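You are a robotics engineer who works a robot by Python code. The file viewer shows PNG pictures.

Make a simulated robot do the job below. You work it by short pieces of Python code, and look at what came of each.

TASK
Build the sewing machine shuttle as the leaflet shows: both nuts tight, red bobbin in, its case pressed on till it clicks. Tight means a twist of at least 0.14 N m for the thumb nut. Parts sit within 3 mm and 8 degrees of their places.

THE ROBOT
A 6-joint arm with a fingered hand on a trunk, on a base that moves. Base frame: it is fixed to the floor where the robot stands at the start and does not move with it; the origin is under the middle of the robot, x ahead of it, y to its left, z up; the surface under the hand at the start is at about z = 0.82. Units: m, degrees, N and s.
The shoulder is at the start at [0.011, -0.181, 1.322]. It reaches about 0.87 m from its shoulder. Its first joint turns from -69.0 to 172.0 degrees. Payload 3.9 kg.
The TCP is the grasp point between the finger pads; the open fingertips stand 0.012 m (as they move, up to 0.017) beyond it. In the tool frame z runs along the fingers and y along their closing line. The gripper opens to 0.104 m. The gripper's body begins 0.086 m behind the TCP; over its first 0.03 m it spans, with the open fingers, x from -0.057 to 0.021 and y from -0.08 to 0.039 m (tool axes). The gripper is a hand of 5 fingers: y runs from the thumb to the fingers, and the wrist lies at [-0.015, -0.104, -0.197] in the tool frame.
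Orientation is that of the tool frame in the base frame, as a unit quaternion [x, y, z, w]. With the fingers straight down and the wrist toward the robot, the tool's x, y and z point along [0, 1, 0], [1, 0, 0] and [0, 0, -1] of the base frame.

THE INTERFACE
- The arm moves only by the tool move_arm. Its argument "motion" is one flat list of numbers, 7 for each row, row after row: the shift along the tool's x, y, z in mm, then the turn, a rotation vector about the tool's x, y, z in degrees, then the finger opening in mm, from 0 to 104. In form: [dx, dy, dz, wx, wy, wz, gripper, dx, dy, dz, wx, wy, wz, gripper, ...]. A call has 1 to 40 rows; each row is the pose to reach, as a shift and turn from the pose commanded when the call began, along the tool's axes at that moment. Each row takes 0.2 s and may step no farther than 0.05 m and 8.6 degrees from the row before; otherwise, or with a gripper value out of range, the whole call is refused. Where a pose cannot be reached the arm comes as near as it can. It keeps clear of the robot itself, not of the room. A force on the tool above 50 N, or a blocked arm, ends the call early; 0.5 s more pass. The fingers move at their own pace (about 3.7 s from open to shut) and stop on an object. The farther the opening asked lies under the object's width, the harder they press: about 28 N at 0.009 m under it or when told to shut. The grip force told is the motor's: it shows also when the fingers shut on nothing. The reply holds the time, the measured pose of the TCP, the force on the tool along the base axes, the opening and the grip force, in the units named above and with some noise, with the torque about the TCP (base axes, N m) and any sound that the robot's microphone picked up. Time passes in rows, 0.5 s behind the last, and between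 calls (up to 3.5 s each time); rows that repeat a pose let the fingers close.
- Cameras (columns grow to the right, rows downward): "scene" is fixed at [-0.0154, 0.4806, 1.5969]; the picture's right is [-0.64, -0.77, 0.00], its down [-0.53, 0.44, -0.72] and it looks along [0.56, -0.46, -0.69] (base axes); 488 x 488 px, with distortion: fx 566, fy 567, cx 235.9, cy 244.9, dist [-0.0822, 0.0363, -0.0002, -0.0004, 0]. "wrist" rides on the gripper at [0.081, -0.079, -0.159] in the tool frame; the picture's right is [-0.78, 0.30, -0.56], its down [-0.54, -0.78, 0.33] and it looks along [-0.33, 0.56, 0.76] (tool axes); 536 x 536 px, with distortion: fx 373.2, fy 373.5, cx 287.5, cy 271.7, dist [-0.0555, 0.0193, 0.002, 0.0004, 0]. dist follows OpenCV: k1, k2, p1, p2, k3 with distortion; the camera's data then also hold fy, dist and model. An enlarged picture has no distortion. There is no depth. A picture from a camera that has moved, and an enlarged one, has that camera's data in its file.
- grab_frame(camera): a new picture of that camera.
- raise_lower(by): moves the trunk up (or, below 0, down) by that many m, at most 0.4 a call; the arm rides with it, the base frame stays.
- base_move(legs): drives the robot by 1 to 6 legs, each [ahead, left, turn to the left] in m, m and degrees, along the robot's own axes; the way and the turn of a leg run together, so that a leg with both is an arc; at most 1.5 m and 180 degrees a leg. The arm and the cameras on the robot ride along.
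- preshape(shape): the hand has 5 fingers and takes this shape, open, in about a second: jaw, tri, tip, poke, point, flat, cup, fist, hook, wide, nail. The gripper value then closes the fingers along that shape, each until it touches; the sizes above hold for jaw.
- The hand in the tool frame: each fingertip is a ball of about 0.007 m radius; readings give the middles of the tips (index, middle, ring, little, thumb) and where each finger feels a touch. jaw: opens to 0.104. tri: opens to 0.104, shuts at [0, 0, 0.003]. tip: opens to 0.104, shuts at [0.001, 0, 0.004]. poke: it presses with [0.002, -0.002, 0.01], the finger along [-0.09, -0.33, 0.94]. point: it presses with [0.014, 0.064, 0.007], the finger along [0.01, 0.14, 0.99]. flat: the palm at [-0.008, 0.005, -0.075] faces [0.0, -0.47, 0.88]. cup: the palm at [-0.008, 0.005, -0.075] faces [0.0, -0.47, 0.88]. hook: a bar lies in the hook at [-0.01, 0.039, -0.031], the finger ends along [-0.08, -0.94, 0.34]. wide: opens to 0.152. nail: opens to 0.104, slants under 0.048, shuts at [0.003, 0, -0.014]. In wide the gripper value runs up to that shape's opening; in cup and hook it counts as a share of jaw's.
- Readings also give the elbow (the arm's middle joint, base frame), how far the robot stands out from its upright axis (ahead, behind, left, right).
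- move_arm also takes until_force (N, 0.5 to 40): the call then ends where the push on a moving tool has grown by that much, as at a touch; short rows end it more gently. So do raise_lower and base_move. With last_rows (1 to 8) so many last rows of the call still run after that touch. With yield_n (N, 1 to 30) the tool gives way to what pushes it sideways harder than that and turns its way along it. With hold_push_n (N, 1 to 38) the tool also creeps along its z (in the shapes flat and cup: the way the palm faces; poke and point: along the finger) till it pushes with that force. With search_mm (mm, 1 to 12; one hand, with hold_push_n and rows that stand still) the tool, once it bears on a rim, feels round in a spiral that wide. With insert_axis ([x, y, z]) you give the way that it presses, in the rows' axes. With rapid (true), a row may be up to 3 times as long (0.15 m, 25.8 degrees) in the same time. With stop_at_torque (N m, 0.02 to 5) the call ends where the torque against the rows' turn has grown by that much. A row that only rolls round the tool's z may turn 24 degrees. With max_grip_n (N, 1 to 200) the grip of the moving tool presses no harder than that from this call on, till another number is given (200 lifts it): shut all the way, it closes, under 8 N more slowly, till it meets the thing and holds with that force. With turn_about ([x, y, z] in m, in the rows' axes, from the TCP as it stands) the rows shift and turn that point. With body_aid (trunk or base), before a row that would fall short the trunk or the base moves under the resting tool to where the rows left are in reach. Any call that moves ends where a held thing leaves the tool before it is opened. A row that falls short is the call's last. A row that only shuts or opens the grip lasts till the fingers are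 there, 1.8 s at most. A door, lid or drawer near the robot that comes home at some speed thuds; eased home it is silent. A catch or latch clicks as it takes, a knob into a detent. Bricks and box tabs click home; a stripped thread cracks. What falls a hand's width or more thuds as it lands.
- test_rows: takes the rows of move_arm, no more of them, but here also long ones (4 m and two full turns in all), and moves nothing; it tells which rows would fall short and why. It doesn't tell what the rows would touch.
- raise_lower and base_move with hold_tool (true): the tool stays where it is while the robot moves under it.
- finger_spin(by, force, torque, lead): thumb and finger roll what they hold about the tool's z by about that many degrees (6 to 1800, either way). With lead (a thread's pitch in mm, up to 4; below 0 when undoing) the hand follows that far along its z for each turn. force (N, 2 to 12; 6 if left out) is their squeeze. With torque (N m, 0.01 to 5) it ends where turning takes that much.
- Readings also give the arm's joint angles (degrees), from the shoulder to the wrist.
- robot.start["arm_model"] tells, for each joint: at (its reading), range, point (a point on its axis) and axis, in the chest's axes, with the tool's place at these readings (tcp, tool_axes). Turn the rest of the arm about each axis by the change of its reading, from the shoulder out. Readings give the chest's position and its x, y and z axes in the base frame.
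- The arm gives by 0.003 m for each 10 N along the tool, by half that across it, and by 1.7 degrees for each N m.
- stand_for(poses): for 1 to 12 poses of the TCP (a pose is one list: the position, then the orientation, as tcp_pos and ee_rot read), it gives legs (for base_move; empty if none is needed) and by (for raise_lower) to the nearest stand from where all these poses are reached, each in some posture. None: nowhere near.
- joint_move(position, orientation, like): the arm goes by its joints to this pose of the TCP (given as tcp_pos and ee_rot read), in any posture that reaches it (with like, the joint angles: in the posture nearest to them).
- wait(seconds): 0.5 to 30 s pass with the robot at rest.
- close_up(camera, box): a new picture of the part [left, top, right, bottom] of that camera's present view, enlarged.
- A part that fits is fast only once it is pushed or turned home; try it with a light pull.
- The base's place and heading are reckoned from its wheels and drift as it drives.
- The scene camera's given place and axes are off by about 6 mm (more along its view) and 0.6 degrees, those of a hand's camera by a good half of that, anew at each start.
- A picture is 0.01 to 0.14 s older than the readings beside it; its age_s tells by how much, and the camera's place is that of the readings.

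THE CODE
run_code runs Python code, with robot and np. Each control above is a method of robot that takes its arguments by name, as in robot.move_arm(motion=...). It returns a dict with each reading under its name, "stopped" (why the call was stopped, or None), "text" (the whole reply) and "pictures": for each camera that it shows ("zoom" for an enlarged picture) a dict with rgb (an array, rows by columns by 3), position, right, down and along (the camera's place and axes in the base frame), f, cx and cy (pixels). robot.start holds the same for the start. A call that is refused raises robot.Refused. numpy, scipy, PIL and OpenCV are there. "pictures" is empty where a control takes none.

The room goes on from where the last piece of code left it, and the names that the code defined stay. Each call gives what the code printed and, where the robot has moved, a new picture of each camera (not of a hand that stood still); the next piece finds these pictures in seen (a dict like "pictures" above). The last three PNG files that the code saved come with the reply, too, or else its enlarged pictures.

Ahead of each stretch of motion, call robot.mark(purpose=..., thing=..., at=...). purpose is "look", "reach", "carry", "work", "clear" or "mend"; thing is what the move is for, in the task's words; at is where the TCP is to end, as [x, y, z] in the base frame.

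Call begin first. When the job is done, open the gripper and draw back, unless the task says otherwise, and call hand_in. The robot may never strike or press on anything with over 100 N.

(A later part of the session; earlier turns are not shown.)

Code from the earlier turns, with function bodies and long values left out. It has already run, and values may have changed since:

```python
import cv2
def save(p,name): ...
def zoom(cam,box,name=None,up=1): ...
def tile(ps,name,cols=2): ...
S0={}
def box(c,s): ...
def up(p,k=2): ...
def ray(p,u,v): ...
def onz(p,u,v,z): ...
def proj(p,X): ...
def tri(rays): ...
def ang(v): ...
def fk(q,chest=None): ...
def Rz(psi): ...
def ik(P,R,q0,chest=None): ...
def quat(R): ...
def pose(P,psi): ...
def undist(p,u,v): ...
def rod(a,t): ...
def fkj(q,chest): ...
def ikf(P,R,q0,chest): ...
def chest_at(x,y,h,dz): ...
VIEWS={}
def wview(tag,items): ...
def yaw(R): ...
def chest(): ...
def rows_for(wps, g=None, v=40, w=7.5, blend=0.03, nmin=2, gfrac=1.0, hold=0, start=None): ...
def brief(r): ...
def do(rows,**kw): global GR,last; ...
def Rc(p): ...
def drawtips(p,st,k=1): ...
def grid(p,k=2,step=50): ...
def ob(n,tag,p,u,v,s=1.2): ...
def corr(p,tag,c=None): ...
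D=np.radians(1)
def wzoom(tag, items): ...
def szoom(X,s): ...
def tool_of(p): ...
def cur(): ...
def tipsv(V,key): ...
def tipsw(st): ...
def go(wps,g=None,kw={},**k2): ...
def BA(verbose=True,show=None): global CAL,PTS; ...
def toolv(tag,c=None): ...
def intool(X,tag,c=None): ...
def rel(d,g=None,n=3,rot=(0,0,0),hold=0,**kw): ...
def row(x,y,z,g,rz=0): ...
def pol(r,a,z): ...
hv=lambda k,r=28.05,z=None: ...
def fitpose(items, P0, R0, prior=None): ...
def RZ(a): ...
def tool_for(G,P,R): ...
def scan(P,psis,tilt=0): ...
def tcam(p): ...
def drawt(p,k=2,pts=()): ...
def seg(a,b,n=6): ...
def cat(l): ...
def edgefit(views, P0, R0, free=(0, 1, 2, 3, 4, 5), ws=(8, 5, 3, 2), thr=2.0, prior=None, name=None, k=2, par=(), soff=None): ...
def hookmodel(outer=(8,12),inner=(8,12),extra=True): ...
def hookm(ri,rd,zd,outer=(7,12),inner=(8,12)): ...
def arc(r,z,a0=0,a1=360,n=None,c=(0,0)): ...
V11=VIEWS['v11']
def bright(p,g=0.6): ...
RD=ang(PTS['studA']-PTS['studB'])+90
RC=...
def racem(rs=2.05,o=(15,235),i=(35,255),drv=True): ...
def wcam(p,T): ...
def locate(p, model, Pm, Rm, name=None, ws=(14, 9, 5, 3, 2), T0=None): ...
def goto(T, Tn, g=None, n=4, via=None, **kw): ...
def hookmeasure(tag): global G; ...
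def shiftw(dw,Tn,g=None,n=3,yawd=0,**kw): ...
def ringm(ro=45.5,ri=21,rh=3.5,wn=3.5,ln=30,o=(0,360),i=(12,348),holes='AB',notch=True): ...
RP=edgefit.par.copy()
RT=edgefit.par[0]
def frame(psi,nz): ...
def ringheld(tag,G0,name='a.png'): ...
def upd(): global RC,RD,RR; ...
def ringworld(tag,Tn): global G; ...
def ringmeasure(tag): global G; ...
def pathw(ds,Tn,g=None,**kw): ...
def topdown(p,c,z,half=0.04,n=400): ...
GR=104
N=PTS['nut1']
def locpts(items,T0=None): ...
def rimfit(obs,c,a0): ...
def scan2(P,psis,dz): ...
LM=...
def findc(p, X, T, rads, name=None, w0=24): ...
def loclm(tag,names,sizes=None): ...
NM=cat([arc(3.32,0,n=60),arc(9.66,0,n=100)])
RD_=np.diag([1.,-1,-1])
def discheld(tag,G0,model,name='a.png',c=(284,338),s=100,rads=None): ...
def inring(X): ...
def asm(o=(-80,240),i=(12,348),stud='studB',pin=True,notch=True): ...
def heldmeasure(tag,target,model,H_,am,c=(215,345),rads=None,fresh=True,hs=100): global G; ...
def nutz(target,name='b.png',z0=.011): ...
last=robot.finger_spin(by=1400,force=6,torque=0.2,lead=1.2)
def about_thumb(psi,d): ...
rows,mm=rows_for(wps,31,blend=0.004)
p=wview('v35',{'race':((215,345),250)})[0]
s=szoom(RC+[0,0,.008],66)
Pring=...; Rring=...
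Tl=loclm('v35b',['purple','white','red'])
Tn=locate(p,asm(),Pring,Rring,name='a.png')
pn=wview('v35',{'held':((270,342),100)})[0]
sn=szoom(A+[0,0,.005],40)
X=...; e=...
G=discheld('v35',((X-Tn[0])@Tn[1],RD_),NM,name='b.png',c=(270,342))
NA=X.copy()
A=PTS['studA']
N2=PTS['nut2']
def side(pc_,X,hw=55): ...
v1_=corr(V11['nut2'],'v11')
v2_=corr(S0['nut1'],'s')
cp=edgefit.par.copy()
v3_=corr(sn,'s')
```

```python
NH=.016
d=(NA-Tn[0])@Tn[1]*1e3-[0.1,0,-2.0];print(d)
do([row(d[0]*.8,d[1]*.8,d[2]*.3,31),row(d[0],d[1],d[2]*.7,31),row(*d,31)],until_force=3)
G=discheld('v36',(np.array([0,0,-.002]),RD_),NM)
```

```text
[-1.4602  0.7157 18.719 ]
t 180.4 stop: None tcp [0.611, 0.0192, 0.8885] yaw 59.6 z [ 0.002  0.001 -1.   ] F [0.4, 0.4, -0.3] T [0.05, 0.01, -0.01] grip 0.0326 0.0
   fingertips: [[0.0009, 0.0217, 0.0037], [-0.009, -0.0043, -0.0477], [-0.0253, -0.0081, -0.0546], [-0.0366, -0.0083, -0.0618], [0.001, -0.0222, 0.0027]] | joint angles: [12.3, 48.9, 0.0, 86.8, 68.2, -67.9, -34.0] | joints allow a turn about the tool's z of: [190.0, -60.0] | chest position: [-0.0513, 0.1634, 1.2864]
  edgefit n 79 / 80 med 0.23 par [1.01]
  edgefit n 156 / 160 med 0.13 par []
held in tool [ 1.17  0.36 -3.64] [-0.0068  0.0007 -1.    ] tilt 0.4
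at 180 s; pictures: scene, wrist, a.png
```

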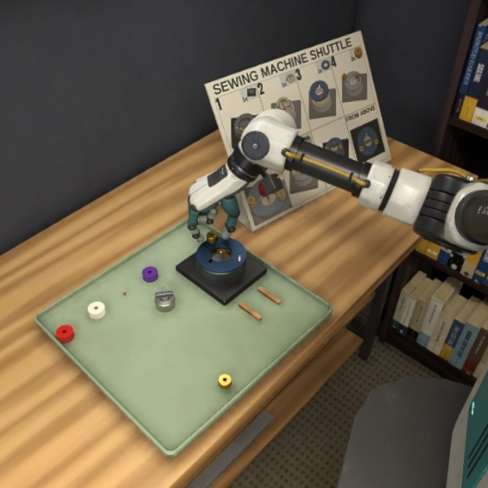

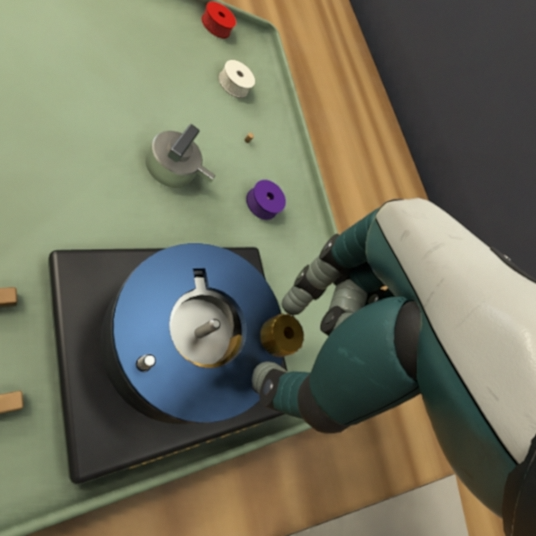

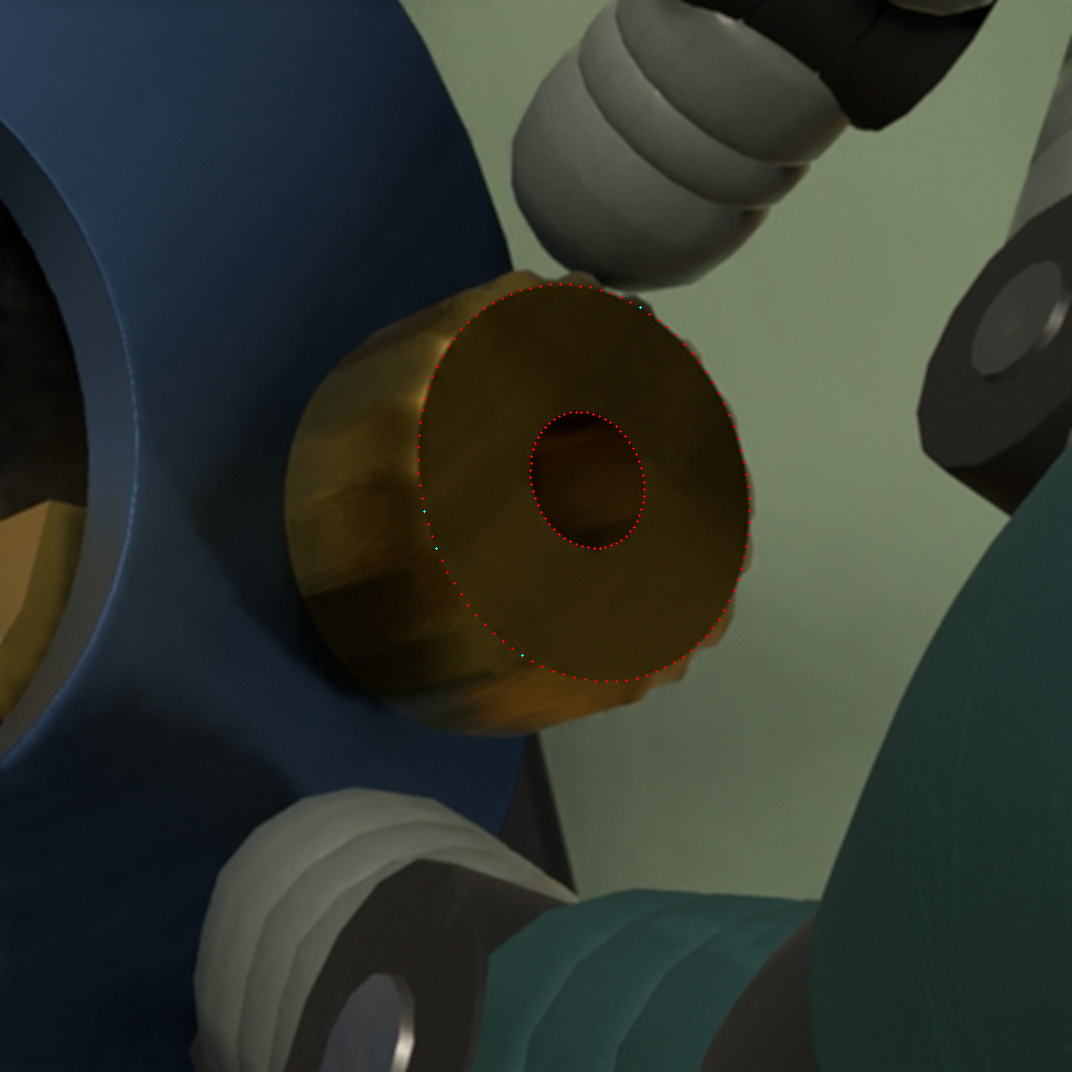

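```python
robot.mark(purpose='work',thing='thumb nut',at=[float(A[0]),float(A[1]),0.888])
do([row(.6,.2,-1.0,31),row(.6,.2,-1.0,0),row(.6,.2,-1.0,0)],max_grip_n=14)
def tq(n=3):
    global last
    v=[last['torque'][2]];F=[]
    for i in range(n):
        last=robot.wait(seconds=0.5);v.append(last['torque'][2]);F.append(last['mean force'])
    print('   Tz',v,'mean %.3f'%np.mean(v),'F',np.mean(F,0).round(1),'tips',last['fingertips'][0],last['fingertips'][4],last.get('touch'),last['gripper_force'],last.get('sound'));return np.mean(v)
def knurl(X):
    # the nut's side, unrolled from the scene camera
    q=corr(szoom(X-[0,0,.004],30),'s');a=(np.arange(60,230,.25))*D;z=np.linspace(-.5,-10,60)*1e-3
    AA,ZZ=np.meshgrid(a,z);uv=proj(q,X+np.stack([.0106*np.cos(AA.ravel()),.0106*np.sin(AA.ravel()),ZZ.ravel()],1)).reshape(len(z),len(a),2).astype(np.float32)
    return cv2.remap(bright(q),uv[...,0],uv[...,1],cv2.INTER_CUBIC)
def nutpic(): return zoom('wrist',box((284,338),100))
K=[knurl(NA)];W=[nutpic()]
do([row(0,0,0,0,a) for a in(2.5,5,7.5,10)],stop_at_torque=0.2);tq(2)
K.append(knurl(NA));W.append(nutpic());tile(K,'a.png',1);tile(W,'b.png')
```

```text
t 182.3 stop: None tcp [0.6106, 0.0202, 0.89] yaw 59.6 z [ 0.002  0.001 -1.   ] F [1.7, 0.5, 0.5] T [0.03, -0.04, -0.01] grip 0.0168 14.2
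   mean force: [1.78, 0.8, -0.25] | fingertips: [[0.0009, 0.0139, 0.0047], [-0.0092, -0.0027, -0.0528], [-0.0249, -0.0087, -0.061], [-0.0359, -0.008, -0.0677], [0.0004, -0.016, 0.0022]] | touch: [[0.0009, 0.0097, 0.0046], -, -, -, [-0.0004, -0.0113, 0.0026]] | joint angles: [12.3, 49.0, 0.0, 87.1, 68.1, -67.8, -33.7] | joints allow a turn about the tool's z of: [190.0, -60.0] | chest position: [-0.0509, 0.1635, 1.2864]
t 183.6 stop: None tcp [0.6108, 0.0207, 0.8897] yaw 49.8 z [ 0.001  0.004 -1.   ] F [3.9, 0.5, -0.4] T [0.05, -0.02, -0.02] grip 0.0155 14.5
   fingertips: [[0.0016, 0.0144, 0.0042], [-0.0092, -0.002, -0.0596], [-0.0255, -0.0051, -0.0651], [-0.0362, -0.0057, -0.0714], [-0.0004, -0.0156, 0.0019]] | touch: [[0.0026, 0.0098, 0.004], -, -, -, [-0.0013, -0.0107, 0.0024]] | joint angles: [8.3, 49.3, 0.0, 91.6, 61.6, -63.2, -20.2] | joints allow a turn about the tool's z of: [180.0, -70.0] | chest position: [-0.0508, 0.1635, 1.2864]
   Tz [-0.02, 0.01, 0.07] mean 0.020 F [3.7 0.2 0.3] tips [0.0025, 0.0147, 0.0038] [-0.0003, -0.0156, 0.0028] [[0.0023, 0.0092, 0.0042], None, None, None, [0.0, -0.0099, 0.0032]] 13.8 None
at 185 s; pictures: scene, wrist, a.png, b.png
```

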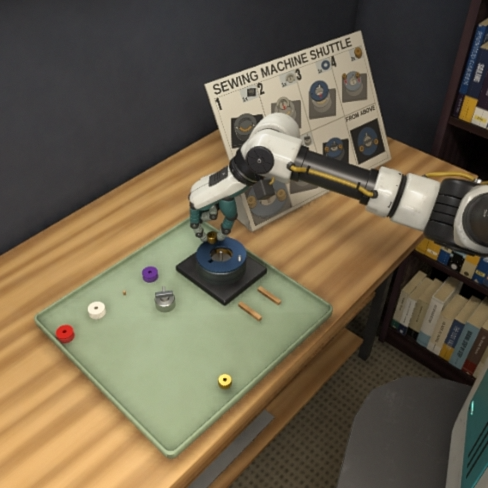

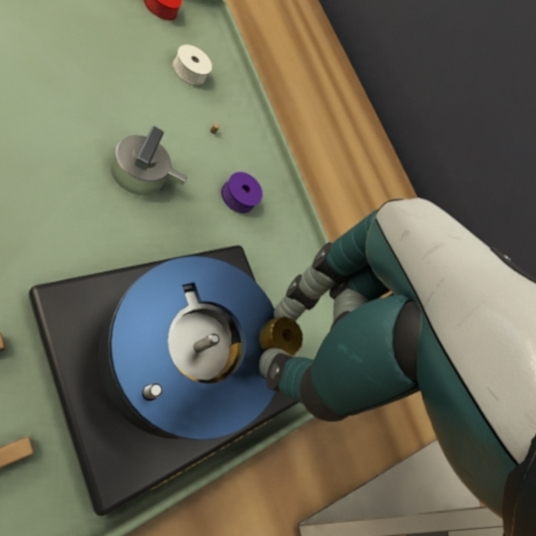

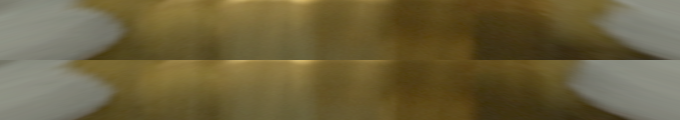

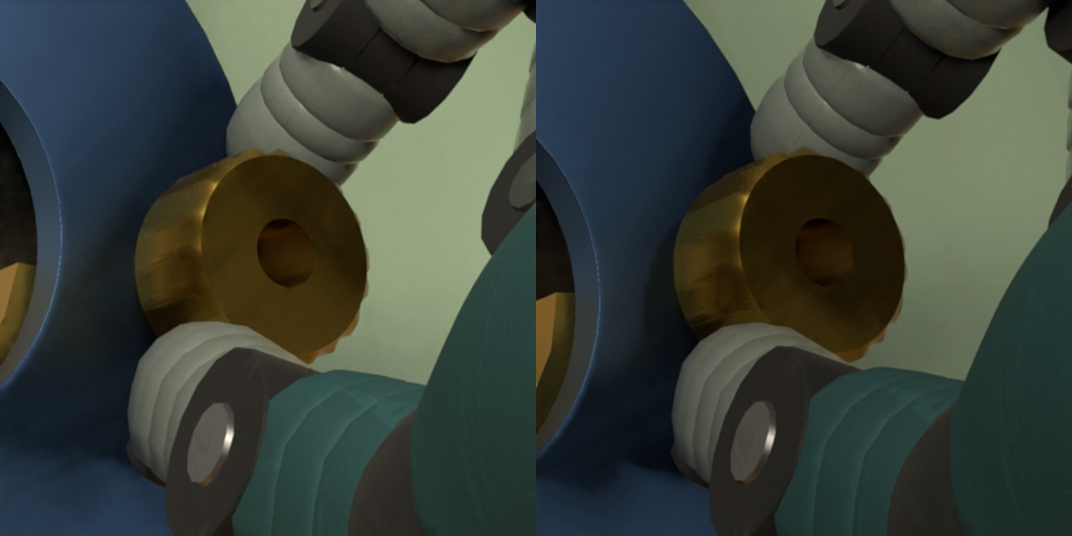

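```python
do([row(-.3*k/5,.3*k/5,0,0,3*k) for k in range(1,6)],stop_at_torque=0.2);tq(4)
W.append(nutpic());tile(W,'b.png')
```

```text
t 186.0 stop: None tcp [0.6087, 0.0218, 0.8898] yaw 35.0 z [ 0.002  0.008 -1.   ] F [-2.2, 3.9, 0.0] T [0.05, 0.0, 0.12] grip 0.0156 13.8
   fingertips: [[0.0025, 0.0147, 0.0038], [-0.0092, -0.002, -0.0596], [-0.0255, -0.0051, -0.0651], [-0.0362, -0.0057, -0.0714], [0.0051, -0.0145, 0.0023]] | touch: [[0.0028, 0.01, 0.003], -, -, -, [0.0031, -0.0093, 0.0022]] | joint angles: [5.2, 47.1, 0.0, 96.1, 47.7, -61.3, 0.0] | joints allow a turn about the tool's z of: [170.0, -80.0] | chest position: [-0.0519, 0.1642, 1.2855]
   Tz [0.12, 0.1, 0.07, 0.11, 0.1] mean 0.100 F [-1.5  4.1  1. ] tips [0.0025, 0.0147, 0.0038] [0.0036, -0.0154, 0.0028] [[0.0022, 0.0096, 0.0039], None, None, None, [0.003, -0.0093, 0.0013]] 14.2 None
at 188 s; pictures: scene, wrist, b.png
```

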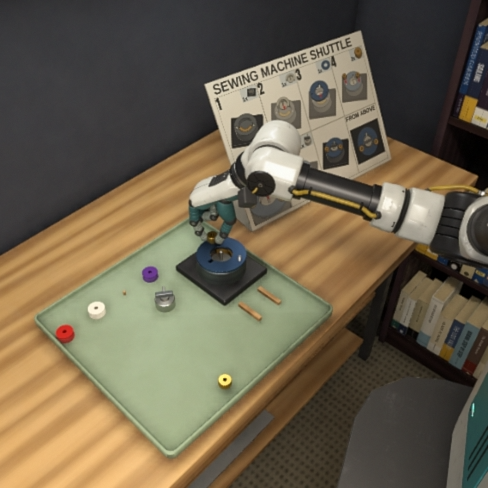

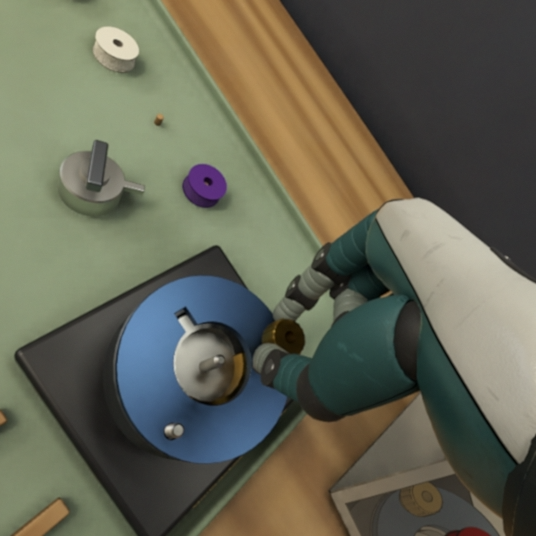

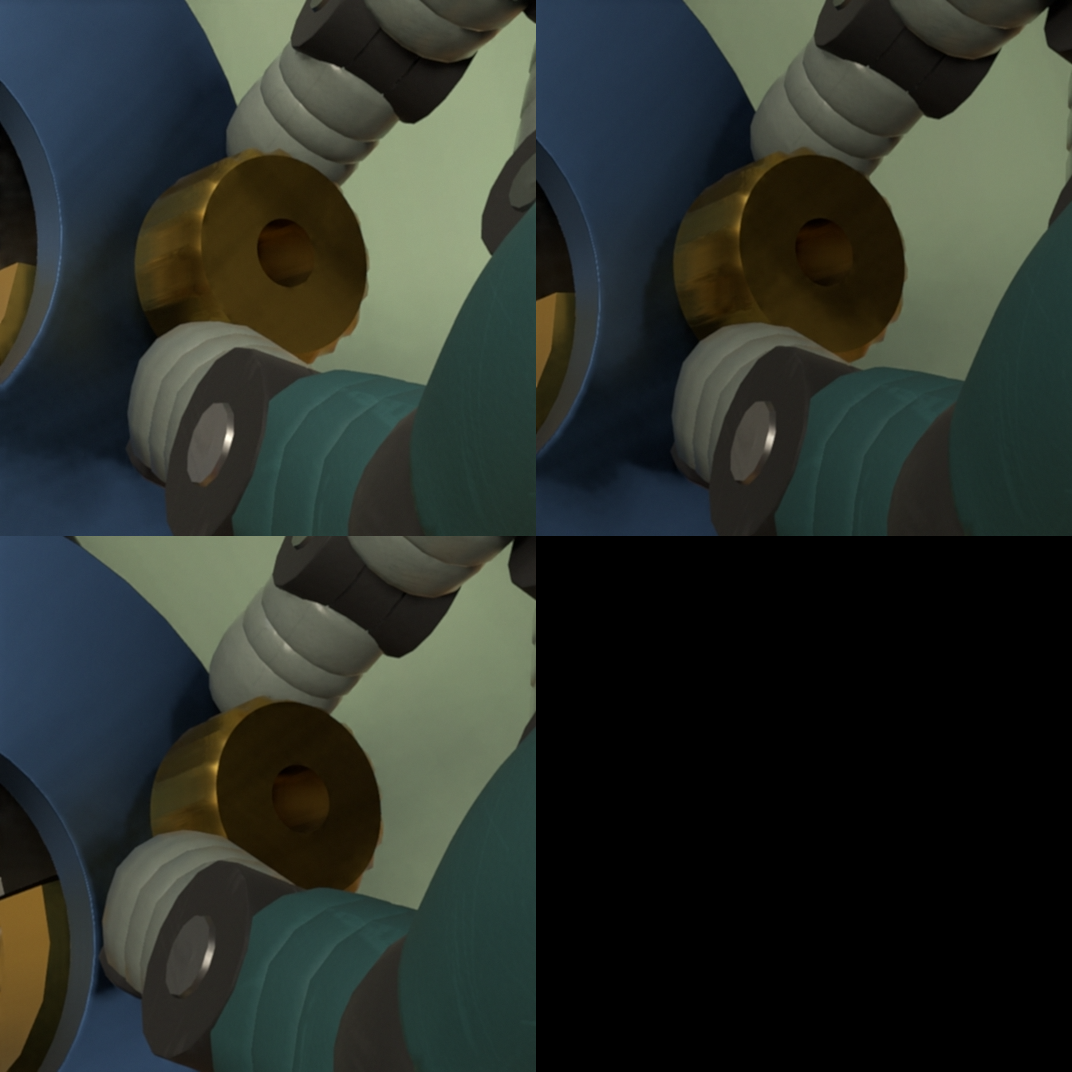

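```python
for w in W:
    q=tcam(w);uv=findc(q,np.array([0,0,-.002]),None,LM['nut1']);print(onz(q,*uv,-.0023)*1e3)
do([row(0,0,0,28),row(-1.3,0,0,28)])
G=discheld('v37',(np.array([0,0,-.002]),RD_),NM)
def chk():
    s=szoom(RC+[0,0,.008],66)
    P,R=edgefit([(corr(s,'s'),cat([ringm(*RP,o=(-70,100),holes=''),arc(RP[0],-RT,-30,100)]))],Pring,Rring,free=(0,1,5),name='b.png',k=1);print('ring moved',(P-Pring)*1e3,ang(R[:,0])-ang(Rring[:,0]));return P,R
chk();
```

```text
edgefit n 79 / 80 med 0.23 par [1.]
[ 0.8491 -0.5771 -2.3   ]
  edgefit n 77 / 80 med 0.22 par [1.]
[ 0.6595 -0.4026 -2.3   ]
  edgefit n 74 / 80 med 0.24 par [1.]
[-1.026  -0.6881 -2.3   ]
t 189.9 stop: None tcp [0.6117, 0.0185, 0.8902] yaw 35.0 z [ 0.007  0.001 -1.   ] F [-0.3, -0.3, 0.0] T [-0.01, -0.02, 0.0] grip 0.0275 0.2
   fingertips: [[0.0, 0.021, 0.0041], [-0.0087, -0.0024, -0.0491], [-0.0255, -0.0059, -0.0584], [-0.0369, -0.0082, -0.0638], [-0.0001, -0.0213, 0.003]] | joint angles: [5.3, 47.0, 0.0, 95.9, 47.3, -61.3, -0.2] | joints allow a turn about the tool's z of: [170.0, -80.0] | chest position: [-0.0522, 0.164, 1.2868]
  edgefit n 80 / 80 med 0.24 par [1.]
  edgefit n 160 / 160 med 0.02 par []
held in tool [ 1.73 -1.04 -2.53] [-0.0084  0.0048 -1.    ] tilt 0.6
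  edgefit n 144 / 145 med 0.25 par []
ring moved [-0.0846 -0.0723  0.    ] -0.1067460894197012
at 190 s; pictures: scene, wrist, a.png, b.png
```

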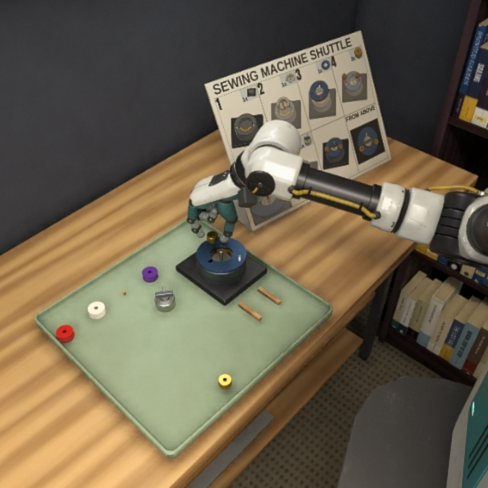

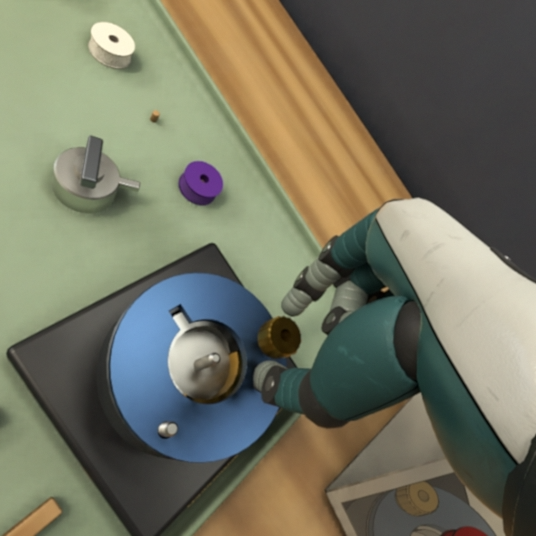

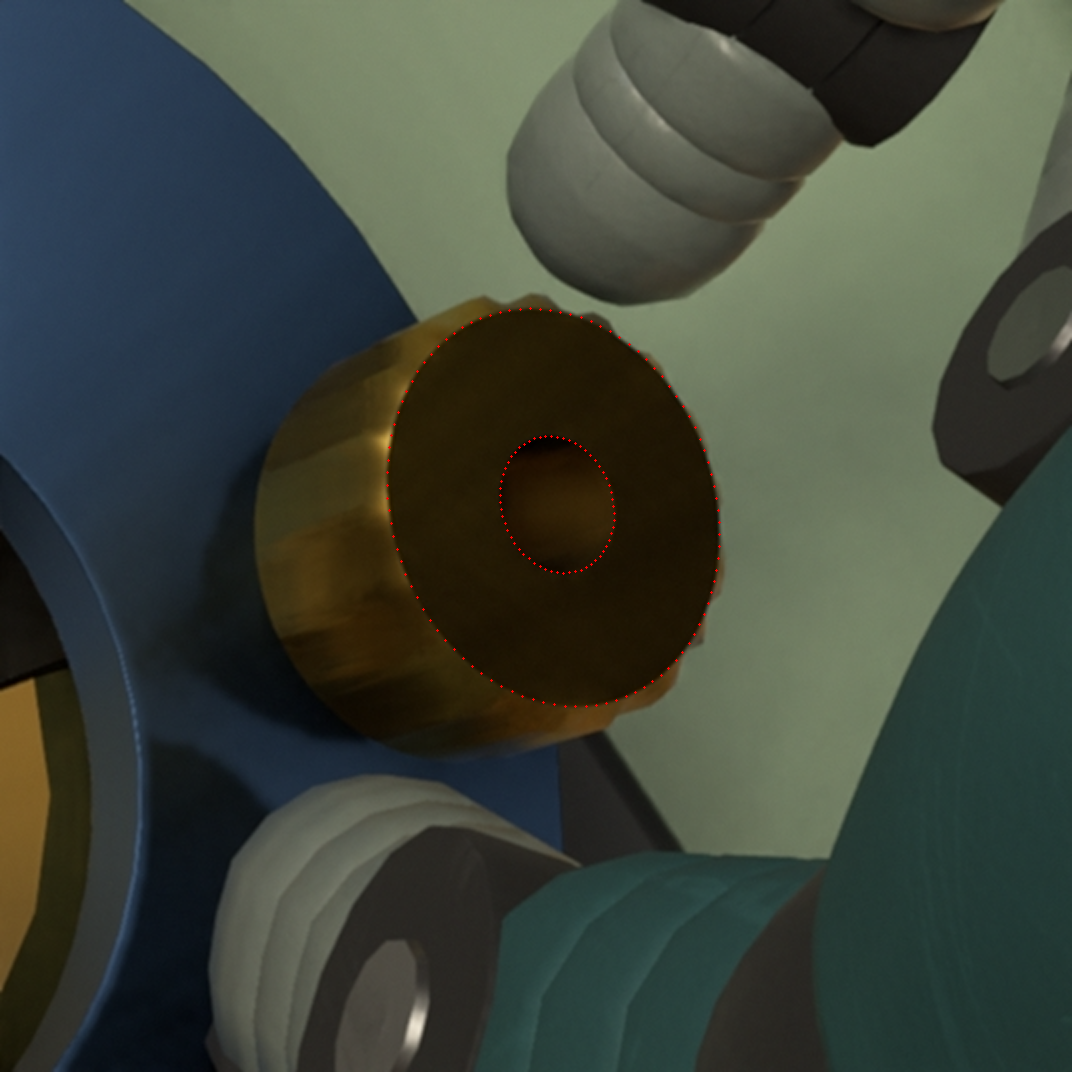

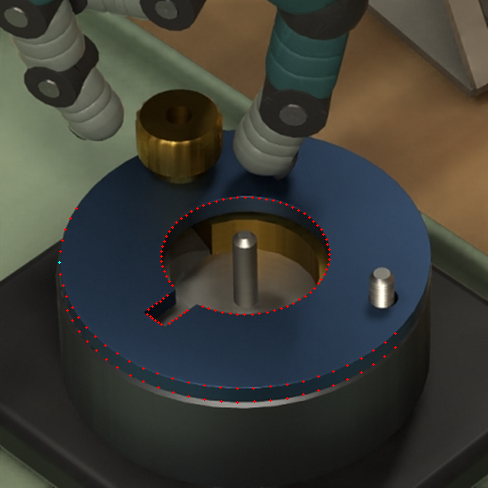

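```python
def strip(p,zc=-.0023):
    q=tcam(p);C=onz(q,*findc(q,np.array([0,0,zc]),None,LM['nut1']),zc);Rt=tool_of(p)[1]
    a=np.arange(-150,150,.3)*D;r=np.linspace(12.3,8.8,70)*1e-3;AA,RR_=np.meshgrid(a,r)
    X=C+np.stack([(RR_*np.cos(AA)).ravel(),(RR_*np.sin(AA)).ravel(),0*AA.ravel()-.0008],1)@Rt
    uv=proj(q,X).reshape(len(r),len(a),2).astype(np.float32);im=cv2.remap(bright(p),uv[...,0],uv[...,1],cv2.INTER_CUBIC)
    for k in range(0,len(a),100): im[:6,k]=(255,0,0)
    return im
ST=[strip(VIEWS['v36']['held'],-.0032)]+[strip(w) for w in W]+[strip(VIEWS['v37']['held'])]
do([row(1.1,-0.5,0,28)])
G=discheld('v38',(np.array([0,0,-.002]),RD_),NM,name=None)
if np.abs(G[0][:2]).max()<.0015:
    last=robot.finger_spin(by=80,force=12,lead=1.2);brief(last)
    w=nutpic();ST.append(strip(w));save(w,'c.png');chk()
tile(ST,'a.png',1)
```

```text
edgefit n 79 / 80 med 0.23 par [1.]
  edgefit n 79 / 80 med 0.24 par [1.]
  edgefit n 77 / 80 med 0.22 par [1.]
  edgefit n 75 / 80 med 0.23 par [1.]
  edgefit n 80 / 80 med 0.25 par [1.]
t 190.4 stop: None tcp [0.6102, 0.0197, 0.8903] yaw 35.0 z [ 0.005  0.002 -1.   ] F [-0.3, -0.2, -0.3] T [-0.04, 0.01, 0.05] grip 0.0275 0.0
   fingertips: [[0.0, 0.021, 0.0041], [-0.0082, -0.0039, -0.0474], [-0.0253, -0.0074, -0.056], [-0.0359, -0.0086, -0.0621], [-0.0001, -0.0213, 0.003]] | joint angles: [4.9, 47.2, 0.0, 96.4, 47.4, -61.1, 0.1] | joints allow a turn about the tool's z of: [170.0, -90.0] | chest position: [-0.0522, 0.164, 1.2868]
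  edgefit n 80 / 80 med 0.24 par [1.]
  edgefit n 160 / 160 med 0.01 par []
held in tool [ 0.62  0.15 -2.19] [-0.0072  0.0053 -1.    ] tilt 0.5
t 210.6 stop: None tcp [0.6108, 0.0174, 0.8869] yaw 34.7 z [ 0.005  0.002 -1.   ] F [1.0, 0.7, 4.3] T [-0.01, 0.03, 0.01] grip 0.025 0.1
   mean force: [0.56, -0.37, 3.71] | fingertips: [[0.0004, 0.019, 0.0041], [-0.0078, -0.0031, -0.0587], [-0.0244, -0.0052, -0.0646], [-0.0367, -0.0062, -0.0709], [-0.0002, -0.0172, 0.0015]] | touch: [-, -, -, -, [0.0036, -0.0201, 0.0114]] | joint angles: [4.7, 47.0, 0.0, 96.0, 47.1, -60.7, 0.1] | chest position: [-0.0526, 0.1643, 1.2869] | fingers rolled: 80.0 | strokes: 3
  edgefit n 77 / 80 med 0.23 par [1.01]
  edgefit n 145 / 145 med 0.25 par []
ring moved [-0.3144  0.0324  0.    ] -0.093827080666955
at 211 s; pictures: scene, wrist, c.png, b.png, a.png
```

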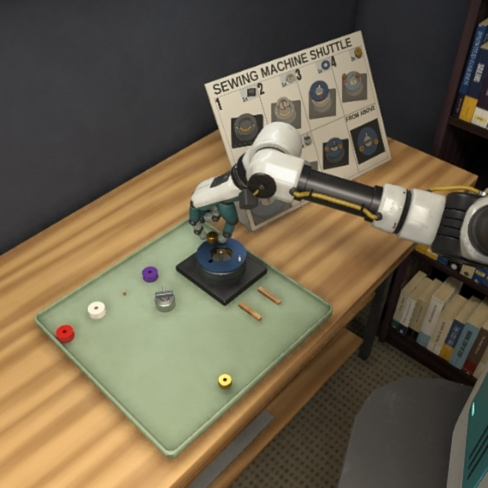

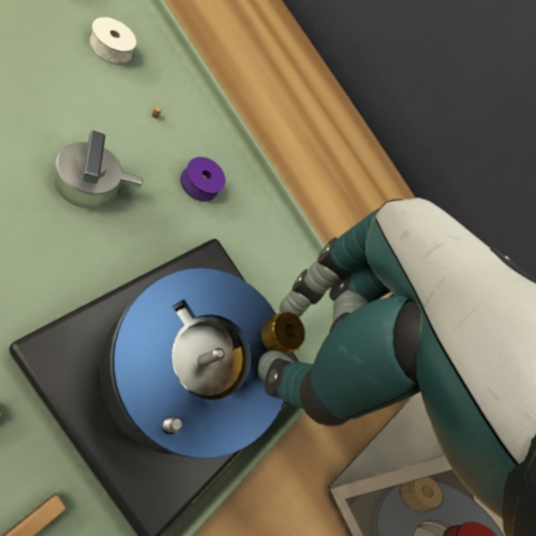

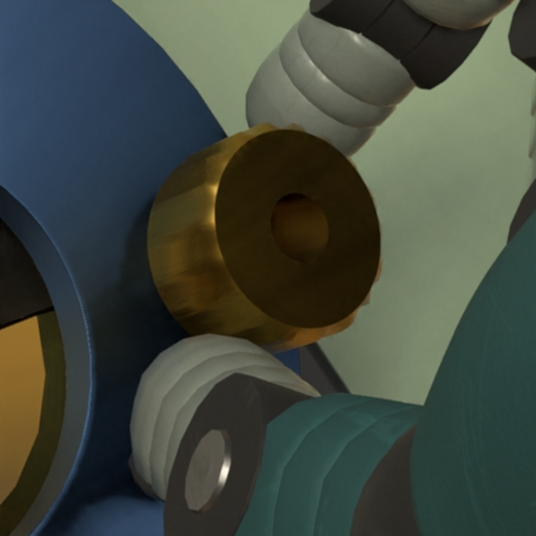

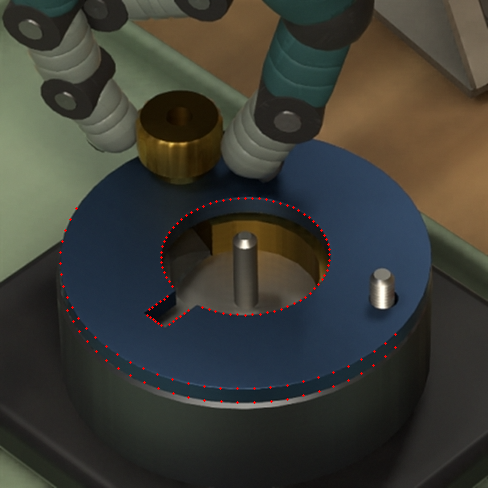

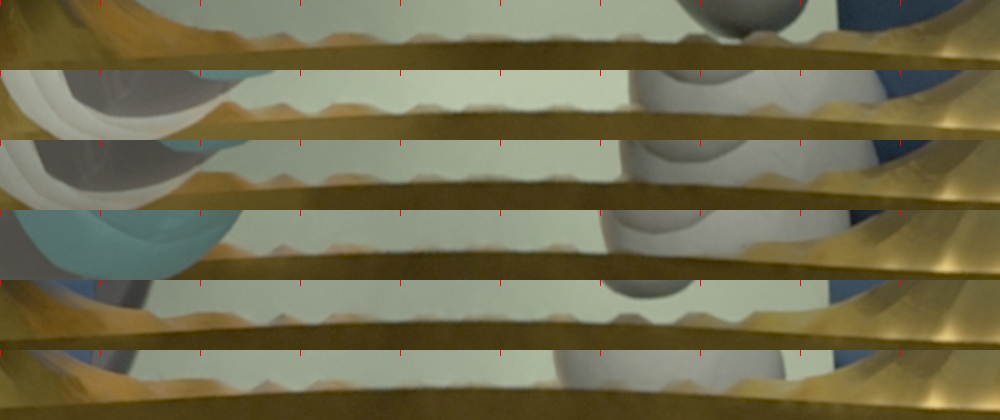

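```python
G=discheld('v39',(np.array([0,0,-.004]),RD_),NM,name=None)
d=G[0]*1e3-[1.6,-0.4,-2.4];print(d)
do([row(d[0]*.3,d[1]*.3,d[2],28),row(*d,28)])
G=discheld('v40',(np.array([0.001,0,-.002]),RD_),NM)
```

```text
edgefit n 79 / 80 med 0.25 par [1.]
  edgefit n 158 / 160 med 0.02 par []
held in tool [ 1.76  1.09 -5.08] [-0.0091  0.0063 -0.9999] tilt 0.6
[ 0.1563  1.4861 -2.6825]
t 211.7 stop: None tcp [0.6109, 0.0185, 0.8894] yaw 34.7 z [ 0.003  0.001 -1.   ] F [1.2, -0.4, 0.9] T [-0.01, -0.01, 0.03] grip 0.0277 0.2
   fingertips: [[0.0009, 0.0203, 0.0045], [-0.008, -0.0039, -0.0514], [-0.0249, -0.0065, -0.06], [-0.0372, -0.0086, -0.0664], [-0.0001, -0.0226, 0.0027]] | joint angles: [5.0, 47.1, 0.0, 96.2, 47.1, -61.2, 0.3] | joints allow a turn about the tool's z of: [170.0, -80.0] | chest position: [-0.0523, 0.164, 1.2868]
  edgefit n 80 / 80 med 0.24 par [1.]
  edgefit n 160 / 160 med 0.01 par []
held in tool [ 1.58  0.15 -2.42] [-0.0067  0.005  -1.    ] tilt 0.5
at 212 s; pictures: scene, wrist, a.png
```

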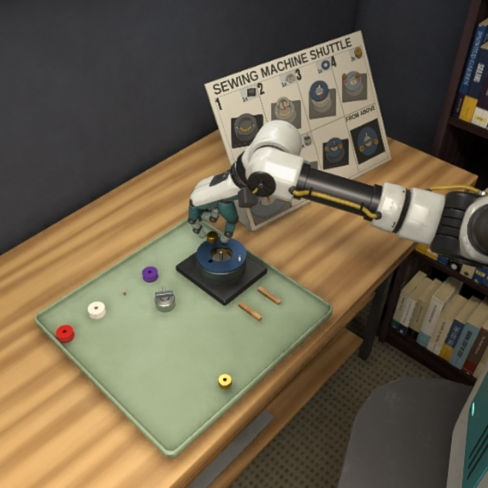

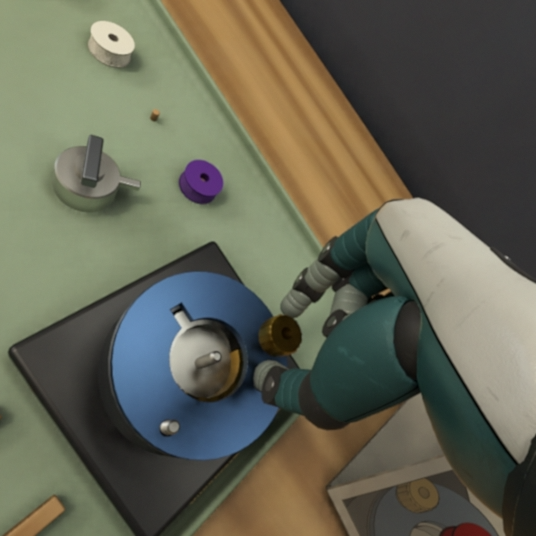

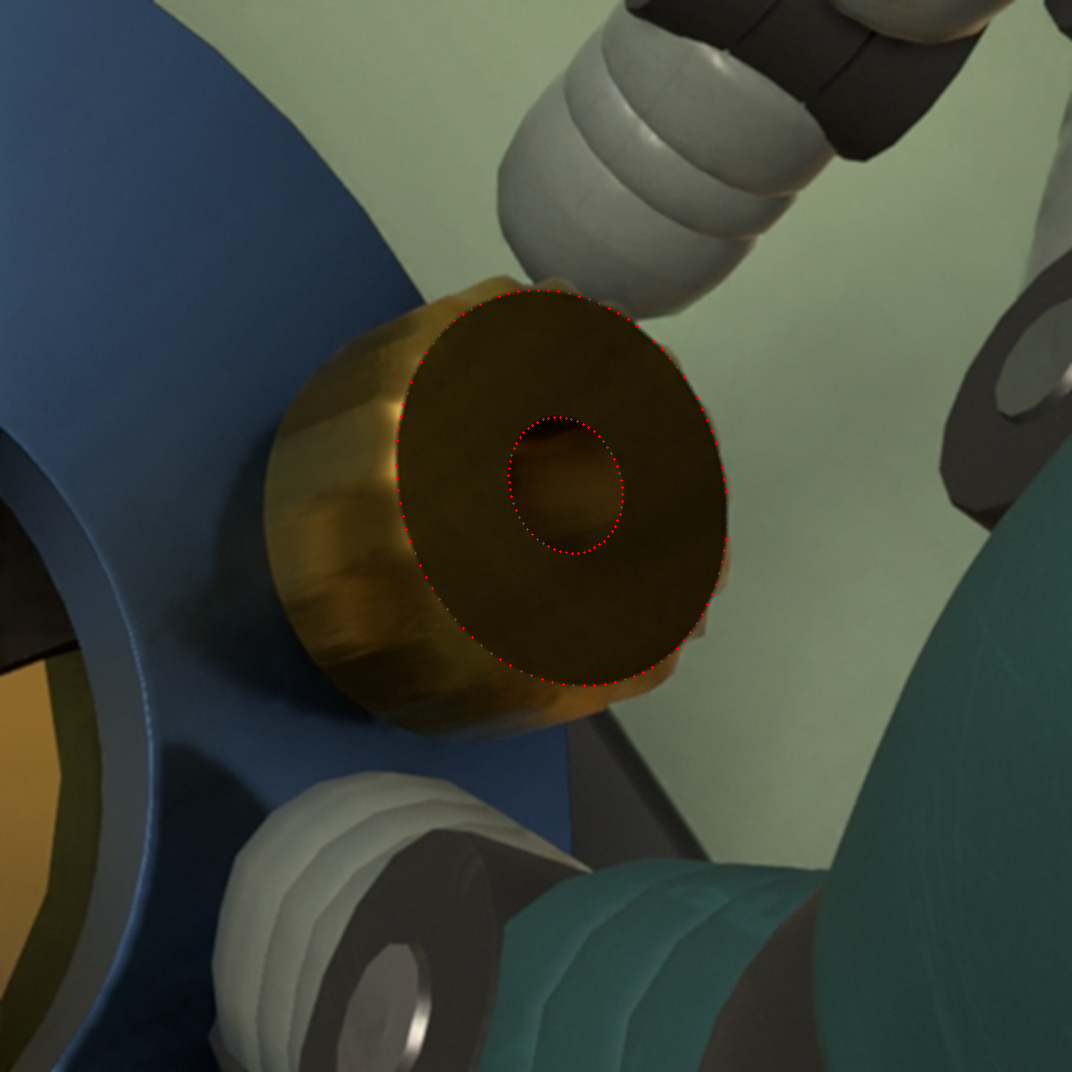

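```python
ST=[strip(VIEWS['v40']['held'])]
def tstate():
    w=nutpic();q=tcam(w);C=onz(q,*findc(q,np.array([0.002,0,-.0023]),None,LM['nut1'],w0=40),-.0023)*1e3
    R=cur()[1];F=np.array(last.get('mean force') or last['wrist_force'])@R;ft=np.array(last['fingertips'])*1e3
    print('>> yaw %.1f Tz'%yaw(R),last['torque'][2],'F tool',F.round(1),'nut',C[:2].round(1),'index',ft[0].round(1),'thumb',ft[4].round(1),'N',last['gripper_force'],[l for l in last['text'].split('\n') if 'sound' in l or 'heard' in l])
    ST.append(strip(w));W.append(w);return F,C,ft
def quiet(rows,**kw):
    global last,GR
    last=robot.move_arm(motion=[float(round(x,3)) for r_ in rows for x in r_],**kw);GR=rows[-1][6]
    if last['stopped']: print('STOP',last['stopped'])
W=[]
quiet([row(0,0.3,0,0),row(0,0.3,0,0)],max_grip_n=18);F,C,ft=tstate()
def twist(F,da=7,dx0=-.8):
    dx=float(np.clip(dx0+F[0]/6,-1.8,1));dy=float(np.clip(F[1]/10,-.6,.6))
    quiet([row(dx*k,dy*k,0,0,da*k) for k in(.34,.67,1,1,1)],stop_at_torque=0.2);return tstate()
for i in range(3):
    F,C,ft=twist(F)
    if last['stopped'] or last['torque'][2]>0.19 or np.linalg.norm(F)>7 or abs((ft[0][0]+ft[4][0])/2-C[0])>3.5: break
tq(2);tile(ST,'a.png',1);tile(W,'b.png')
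```

```text
edgefit n 80 / 80 med 0.24 par [1.]
  edgefit n 79 / 80 med 0.25 par [1.]
>> yaw 34.7 Tz -0.02 F tool [ 2.2 -2.5  0.9] nut [-0.3  1.4] index [13.4  9.1  2.6] thumb [ -1.9 -13.8   2.1] N 17.8 []
  edgefit n 79 / 80 med 0.25 par [1.]
  edgefit n 33 / 80 med 0.59 par [0.99]
>> yaw 28.1 Tz 0.0 F tool [11.6  5.1 -1.3] nut [8.8 0.3] index [1.2 9.4 4.1] thumb [ 9.5  1.9 -0.9] N 17.9 []
  edgefit n 31 / 80 med 0.49 par [1.05]
   Tz [0.0, 0.04, 0.02] mean 0.020 F [ 3.4 10.9  1.5] tips [0.0011, 0.0083, 0.0042] [0.0104, 0.0046, -0.0008] [[0.002, 0.0058, 0.0016], None, None, None, None] 18.2 None
at 216 s; pictures: scene, wrist, a.png, b.png
```

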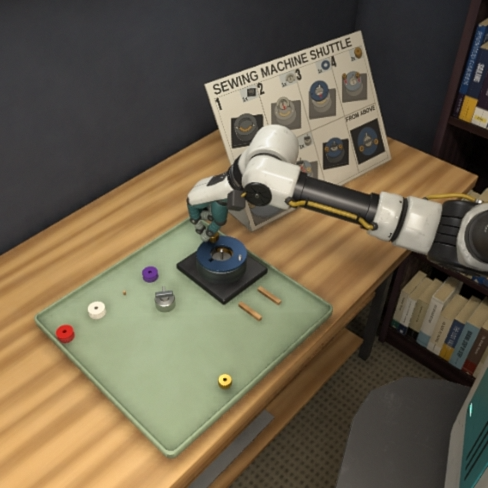

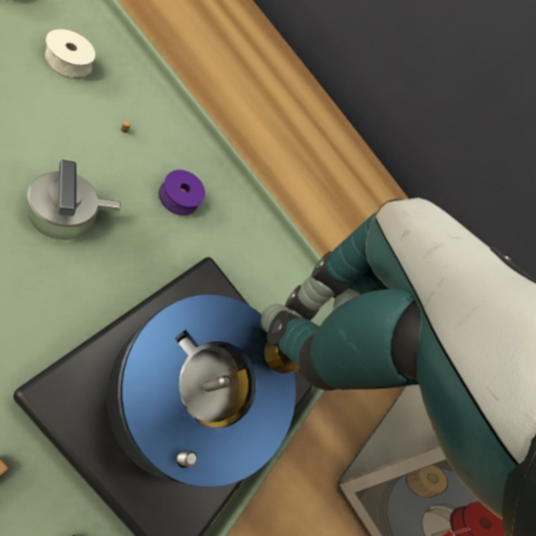

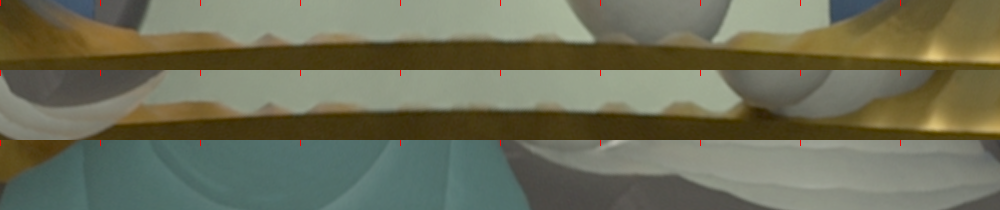

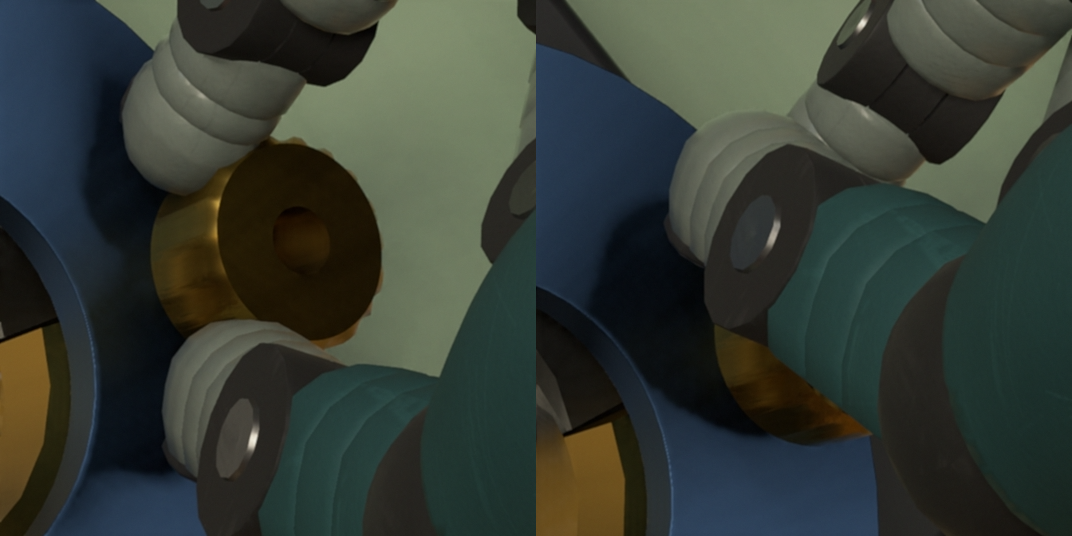

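```python
s=szoom(RC+[0,0,.008],70)
RS=cat([ringm(*RP,o=(-60,190),holes=''),arc(RP[0],-RT,-30,120)])
def refit_race(ws=(14,10,6,3,2),model=None,name='b.png'):
    global Pring,Rring,NA,A
    s=szoom(Pring+[0,0,.003],70)
    P,R=edgefit([(corr(s,'s'),model or RS)],Pring,Rring,free=(0,1,5),name=name,ws=ws);print('ring moved',(P-Pring)*1e3,ang(R[:,0])-ang(Rring[:,0]))
    mv=lambda X:P+R@(Rring.T@(X-Pring))
    for n in('pin','studA','studB'): PTS[n]=mv(PTS[n])
    NA=mv(NA);A=PTS['studA'];Pring,Rring=P,R;upd()
refit_race()
p=wview('v41',{'race':((225,385),250)})[0]
Tn=locate(p,asm(o=(-60,220)),Pring,Rring,name='a.png');print((NA-Tn[0])@Tn[1]*1e3,(PTS['pin']-Tn[0])@Tn[1]*1e3);print(last['text'])
print(robot.test_rows(motion=[0,0,0,0,0,0,0])['text'],tipsw(last)[[0,4]])
```

```text
edgefit n 165 / 165 med 0.24 par []
ring moved [ 1.2249 -2.2006  0.    ] -1.7878558651901812
RC [0.5753 0.0265 0.8695] 95.18466254984497 pin [ 0.0818 -0.5818 11.1456]
  edgefit n 197 / 191 med 0.24 par []
  tool fix [ 0.71 -0.52 -0.11] [-0.   -0.02 -0.17]
[-5.8127 -5.2151 -0.8175] [ 18.4745 -32.6271   8.2429]
t: 215.7
tcp_pos: [0.6129, 0.0253, 0.8925]
ee_rot: [0.516, 0.857, 0.009, 0.001]
wrist_force: [3.7, 10.8, 1.1]
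mean force: [3.53, 10.6, 1.19]
torque: [0.02, 0.01, 0.02]
grip_width: 0.002
gripper_force: 18.2
shape: tip
fingertips: [[0.0011, 0.0083, 0.0042], [-0.0078, -0.0031, -0.0581], [-0.025, -0.0058, -0.0642], [-0.0361, -0.006, -0.0696], [0.0104, 0.0046, -0.0008]]
touch: [[0.002, 0.0058, 0.0016], -, -, -, -]
joint angles: [4.7, 45.0, 0.0, 97.5, 40.3, -61.5, 8.8]
elbow: [0.2282, -0.1488, 1.0565]
trunk travel left (down, up): [-0.39, 0.068]
robot x, y, heading: [-0.0314, 0.1779, 30.4]
stands out: [0.519, 0.315, 0.285, 0.525]
chest position: [-0.051, 0.1657, 1.2864]
chest axes: [[0.8625, 0.5059, -0.0151], [-0.5059, 0.8626, 0.0023], [0.0142, 0.0056, 0.9999]]
every row is in reach
fingertips at the last pose, as now bent (base frame): [[0.618, 0.024, 0.886], [0.612, 0.011, 0.948], [0.617, -0.006, 0.954], [0.623, -0.015, 0.96], [0.611, 0.03, 0.891]] [[0.6189 0.0302 0.8855]
 [0.6112 0.0366 0.8904]]
at 216 s; pictures: scene, wrist, b.png, a.png
```

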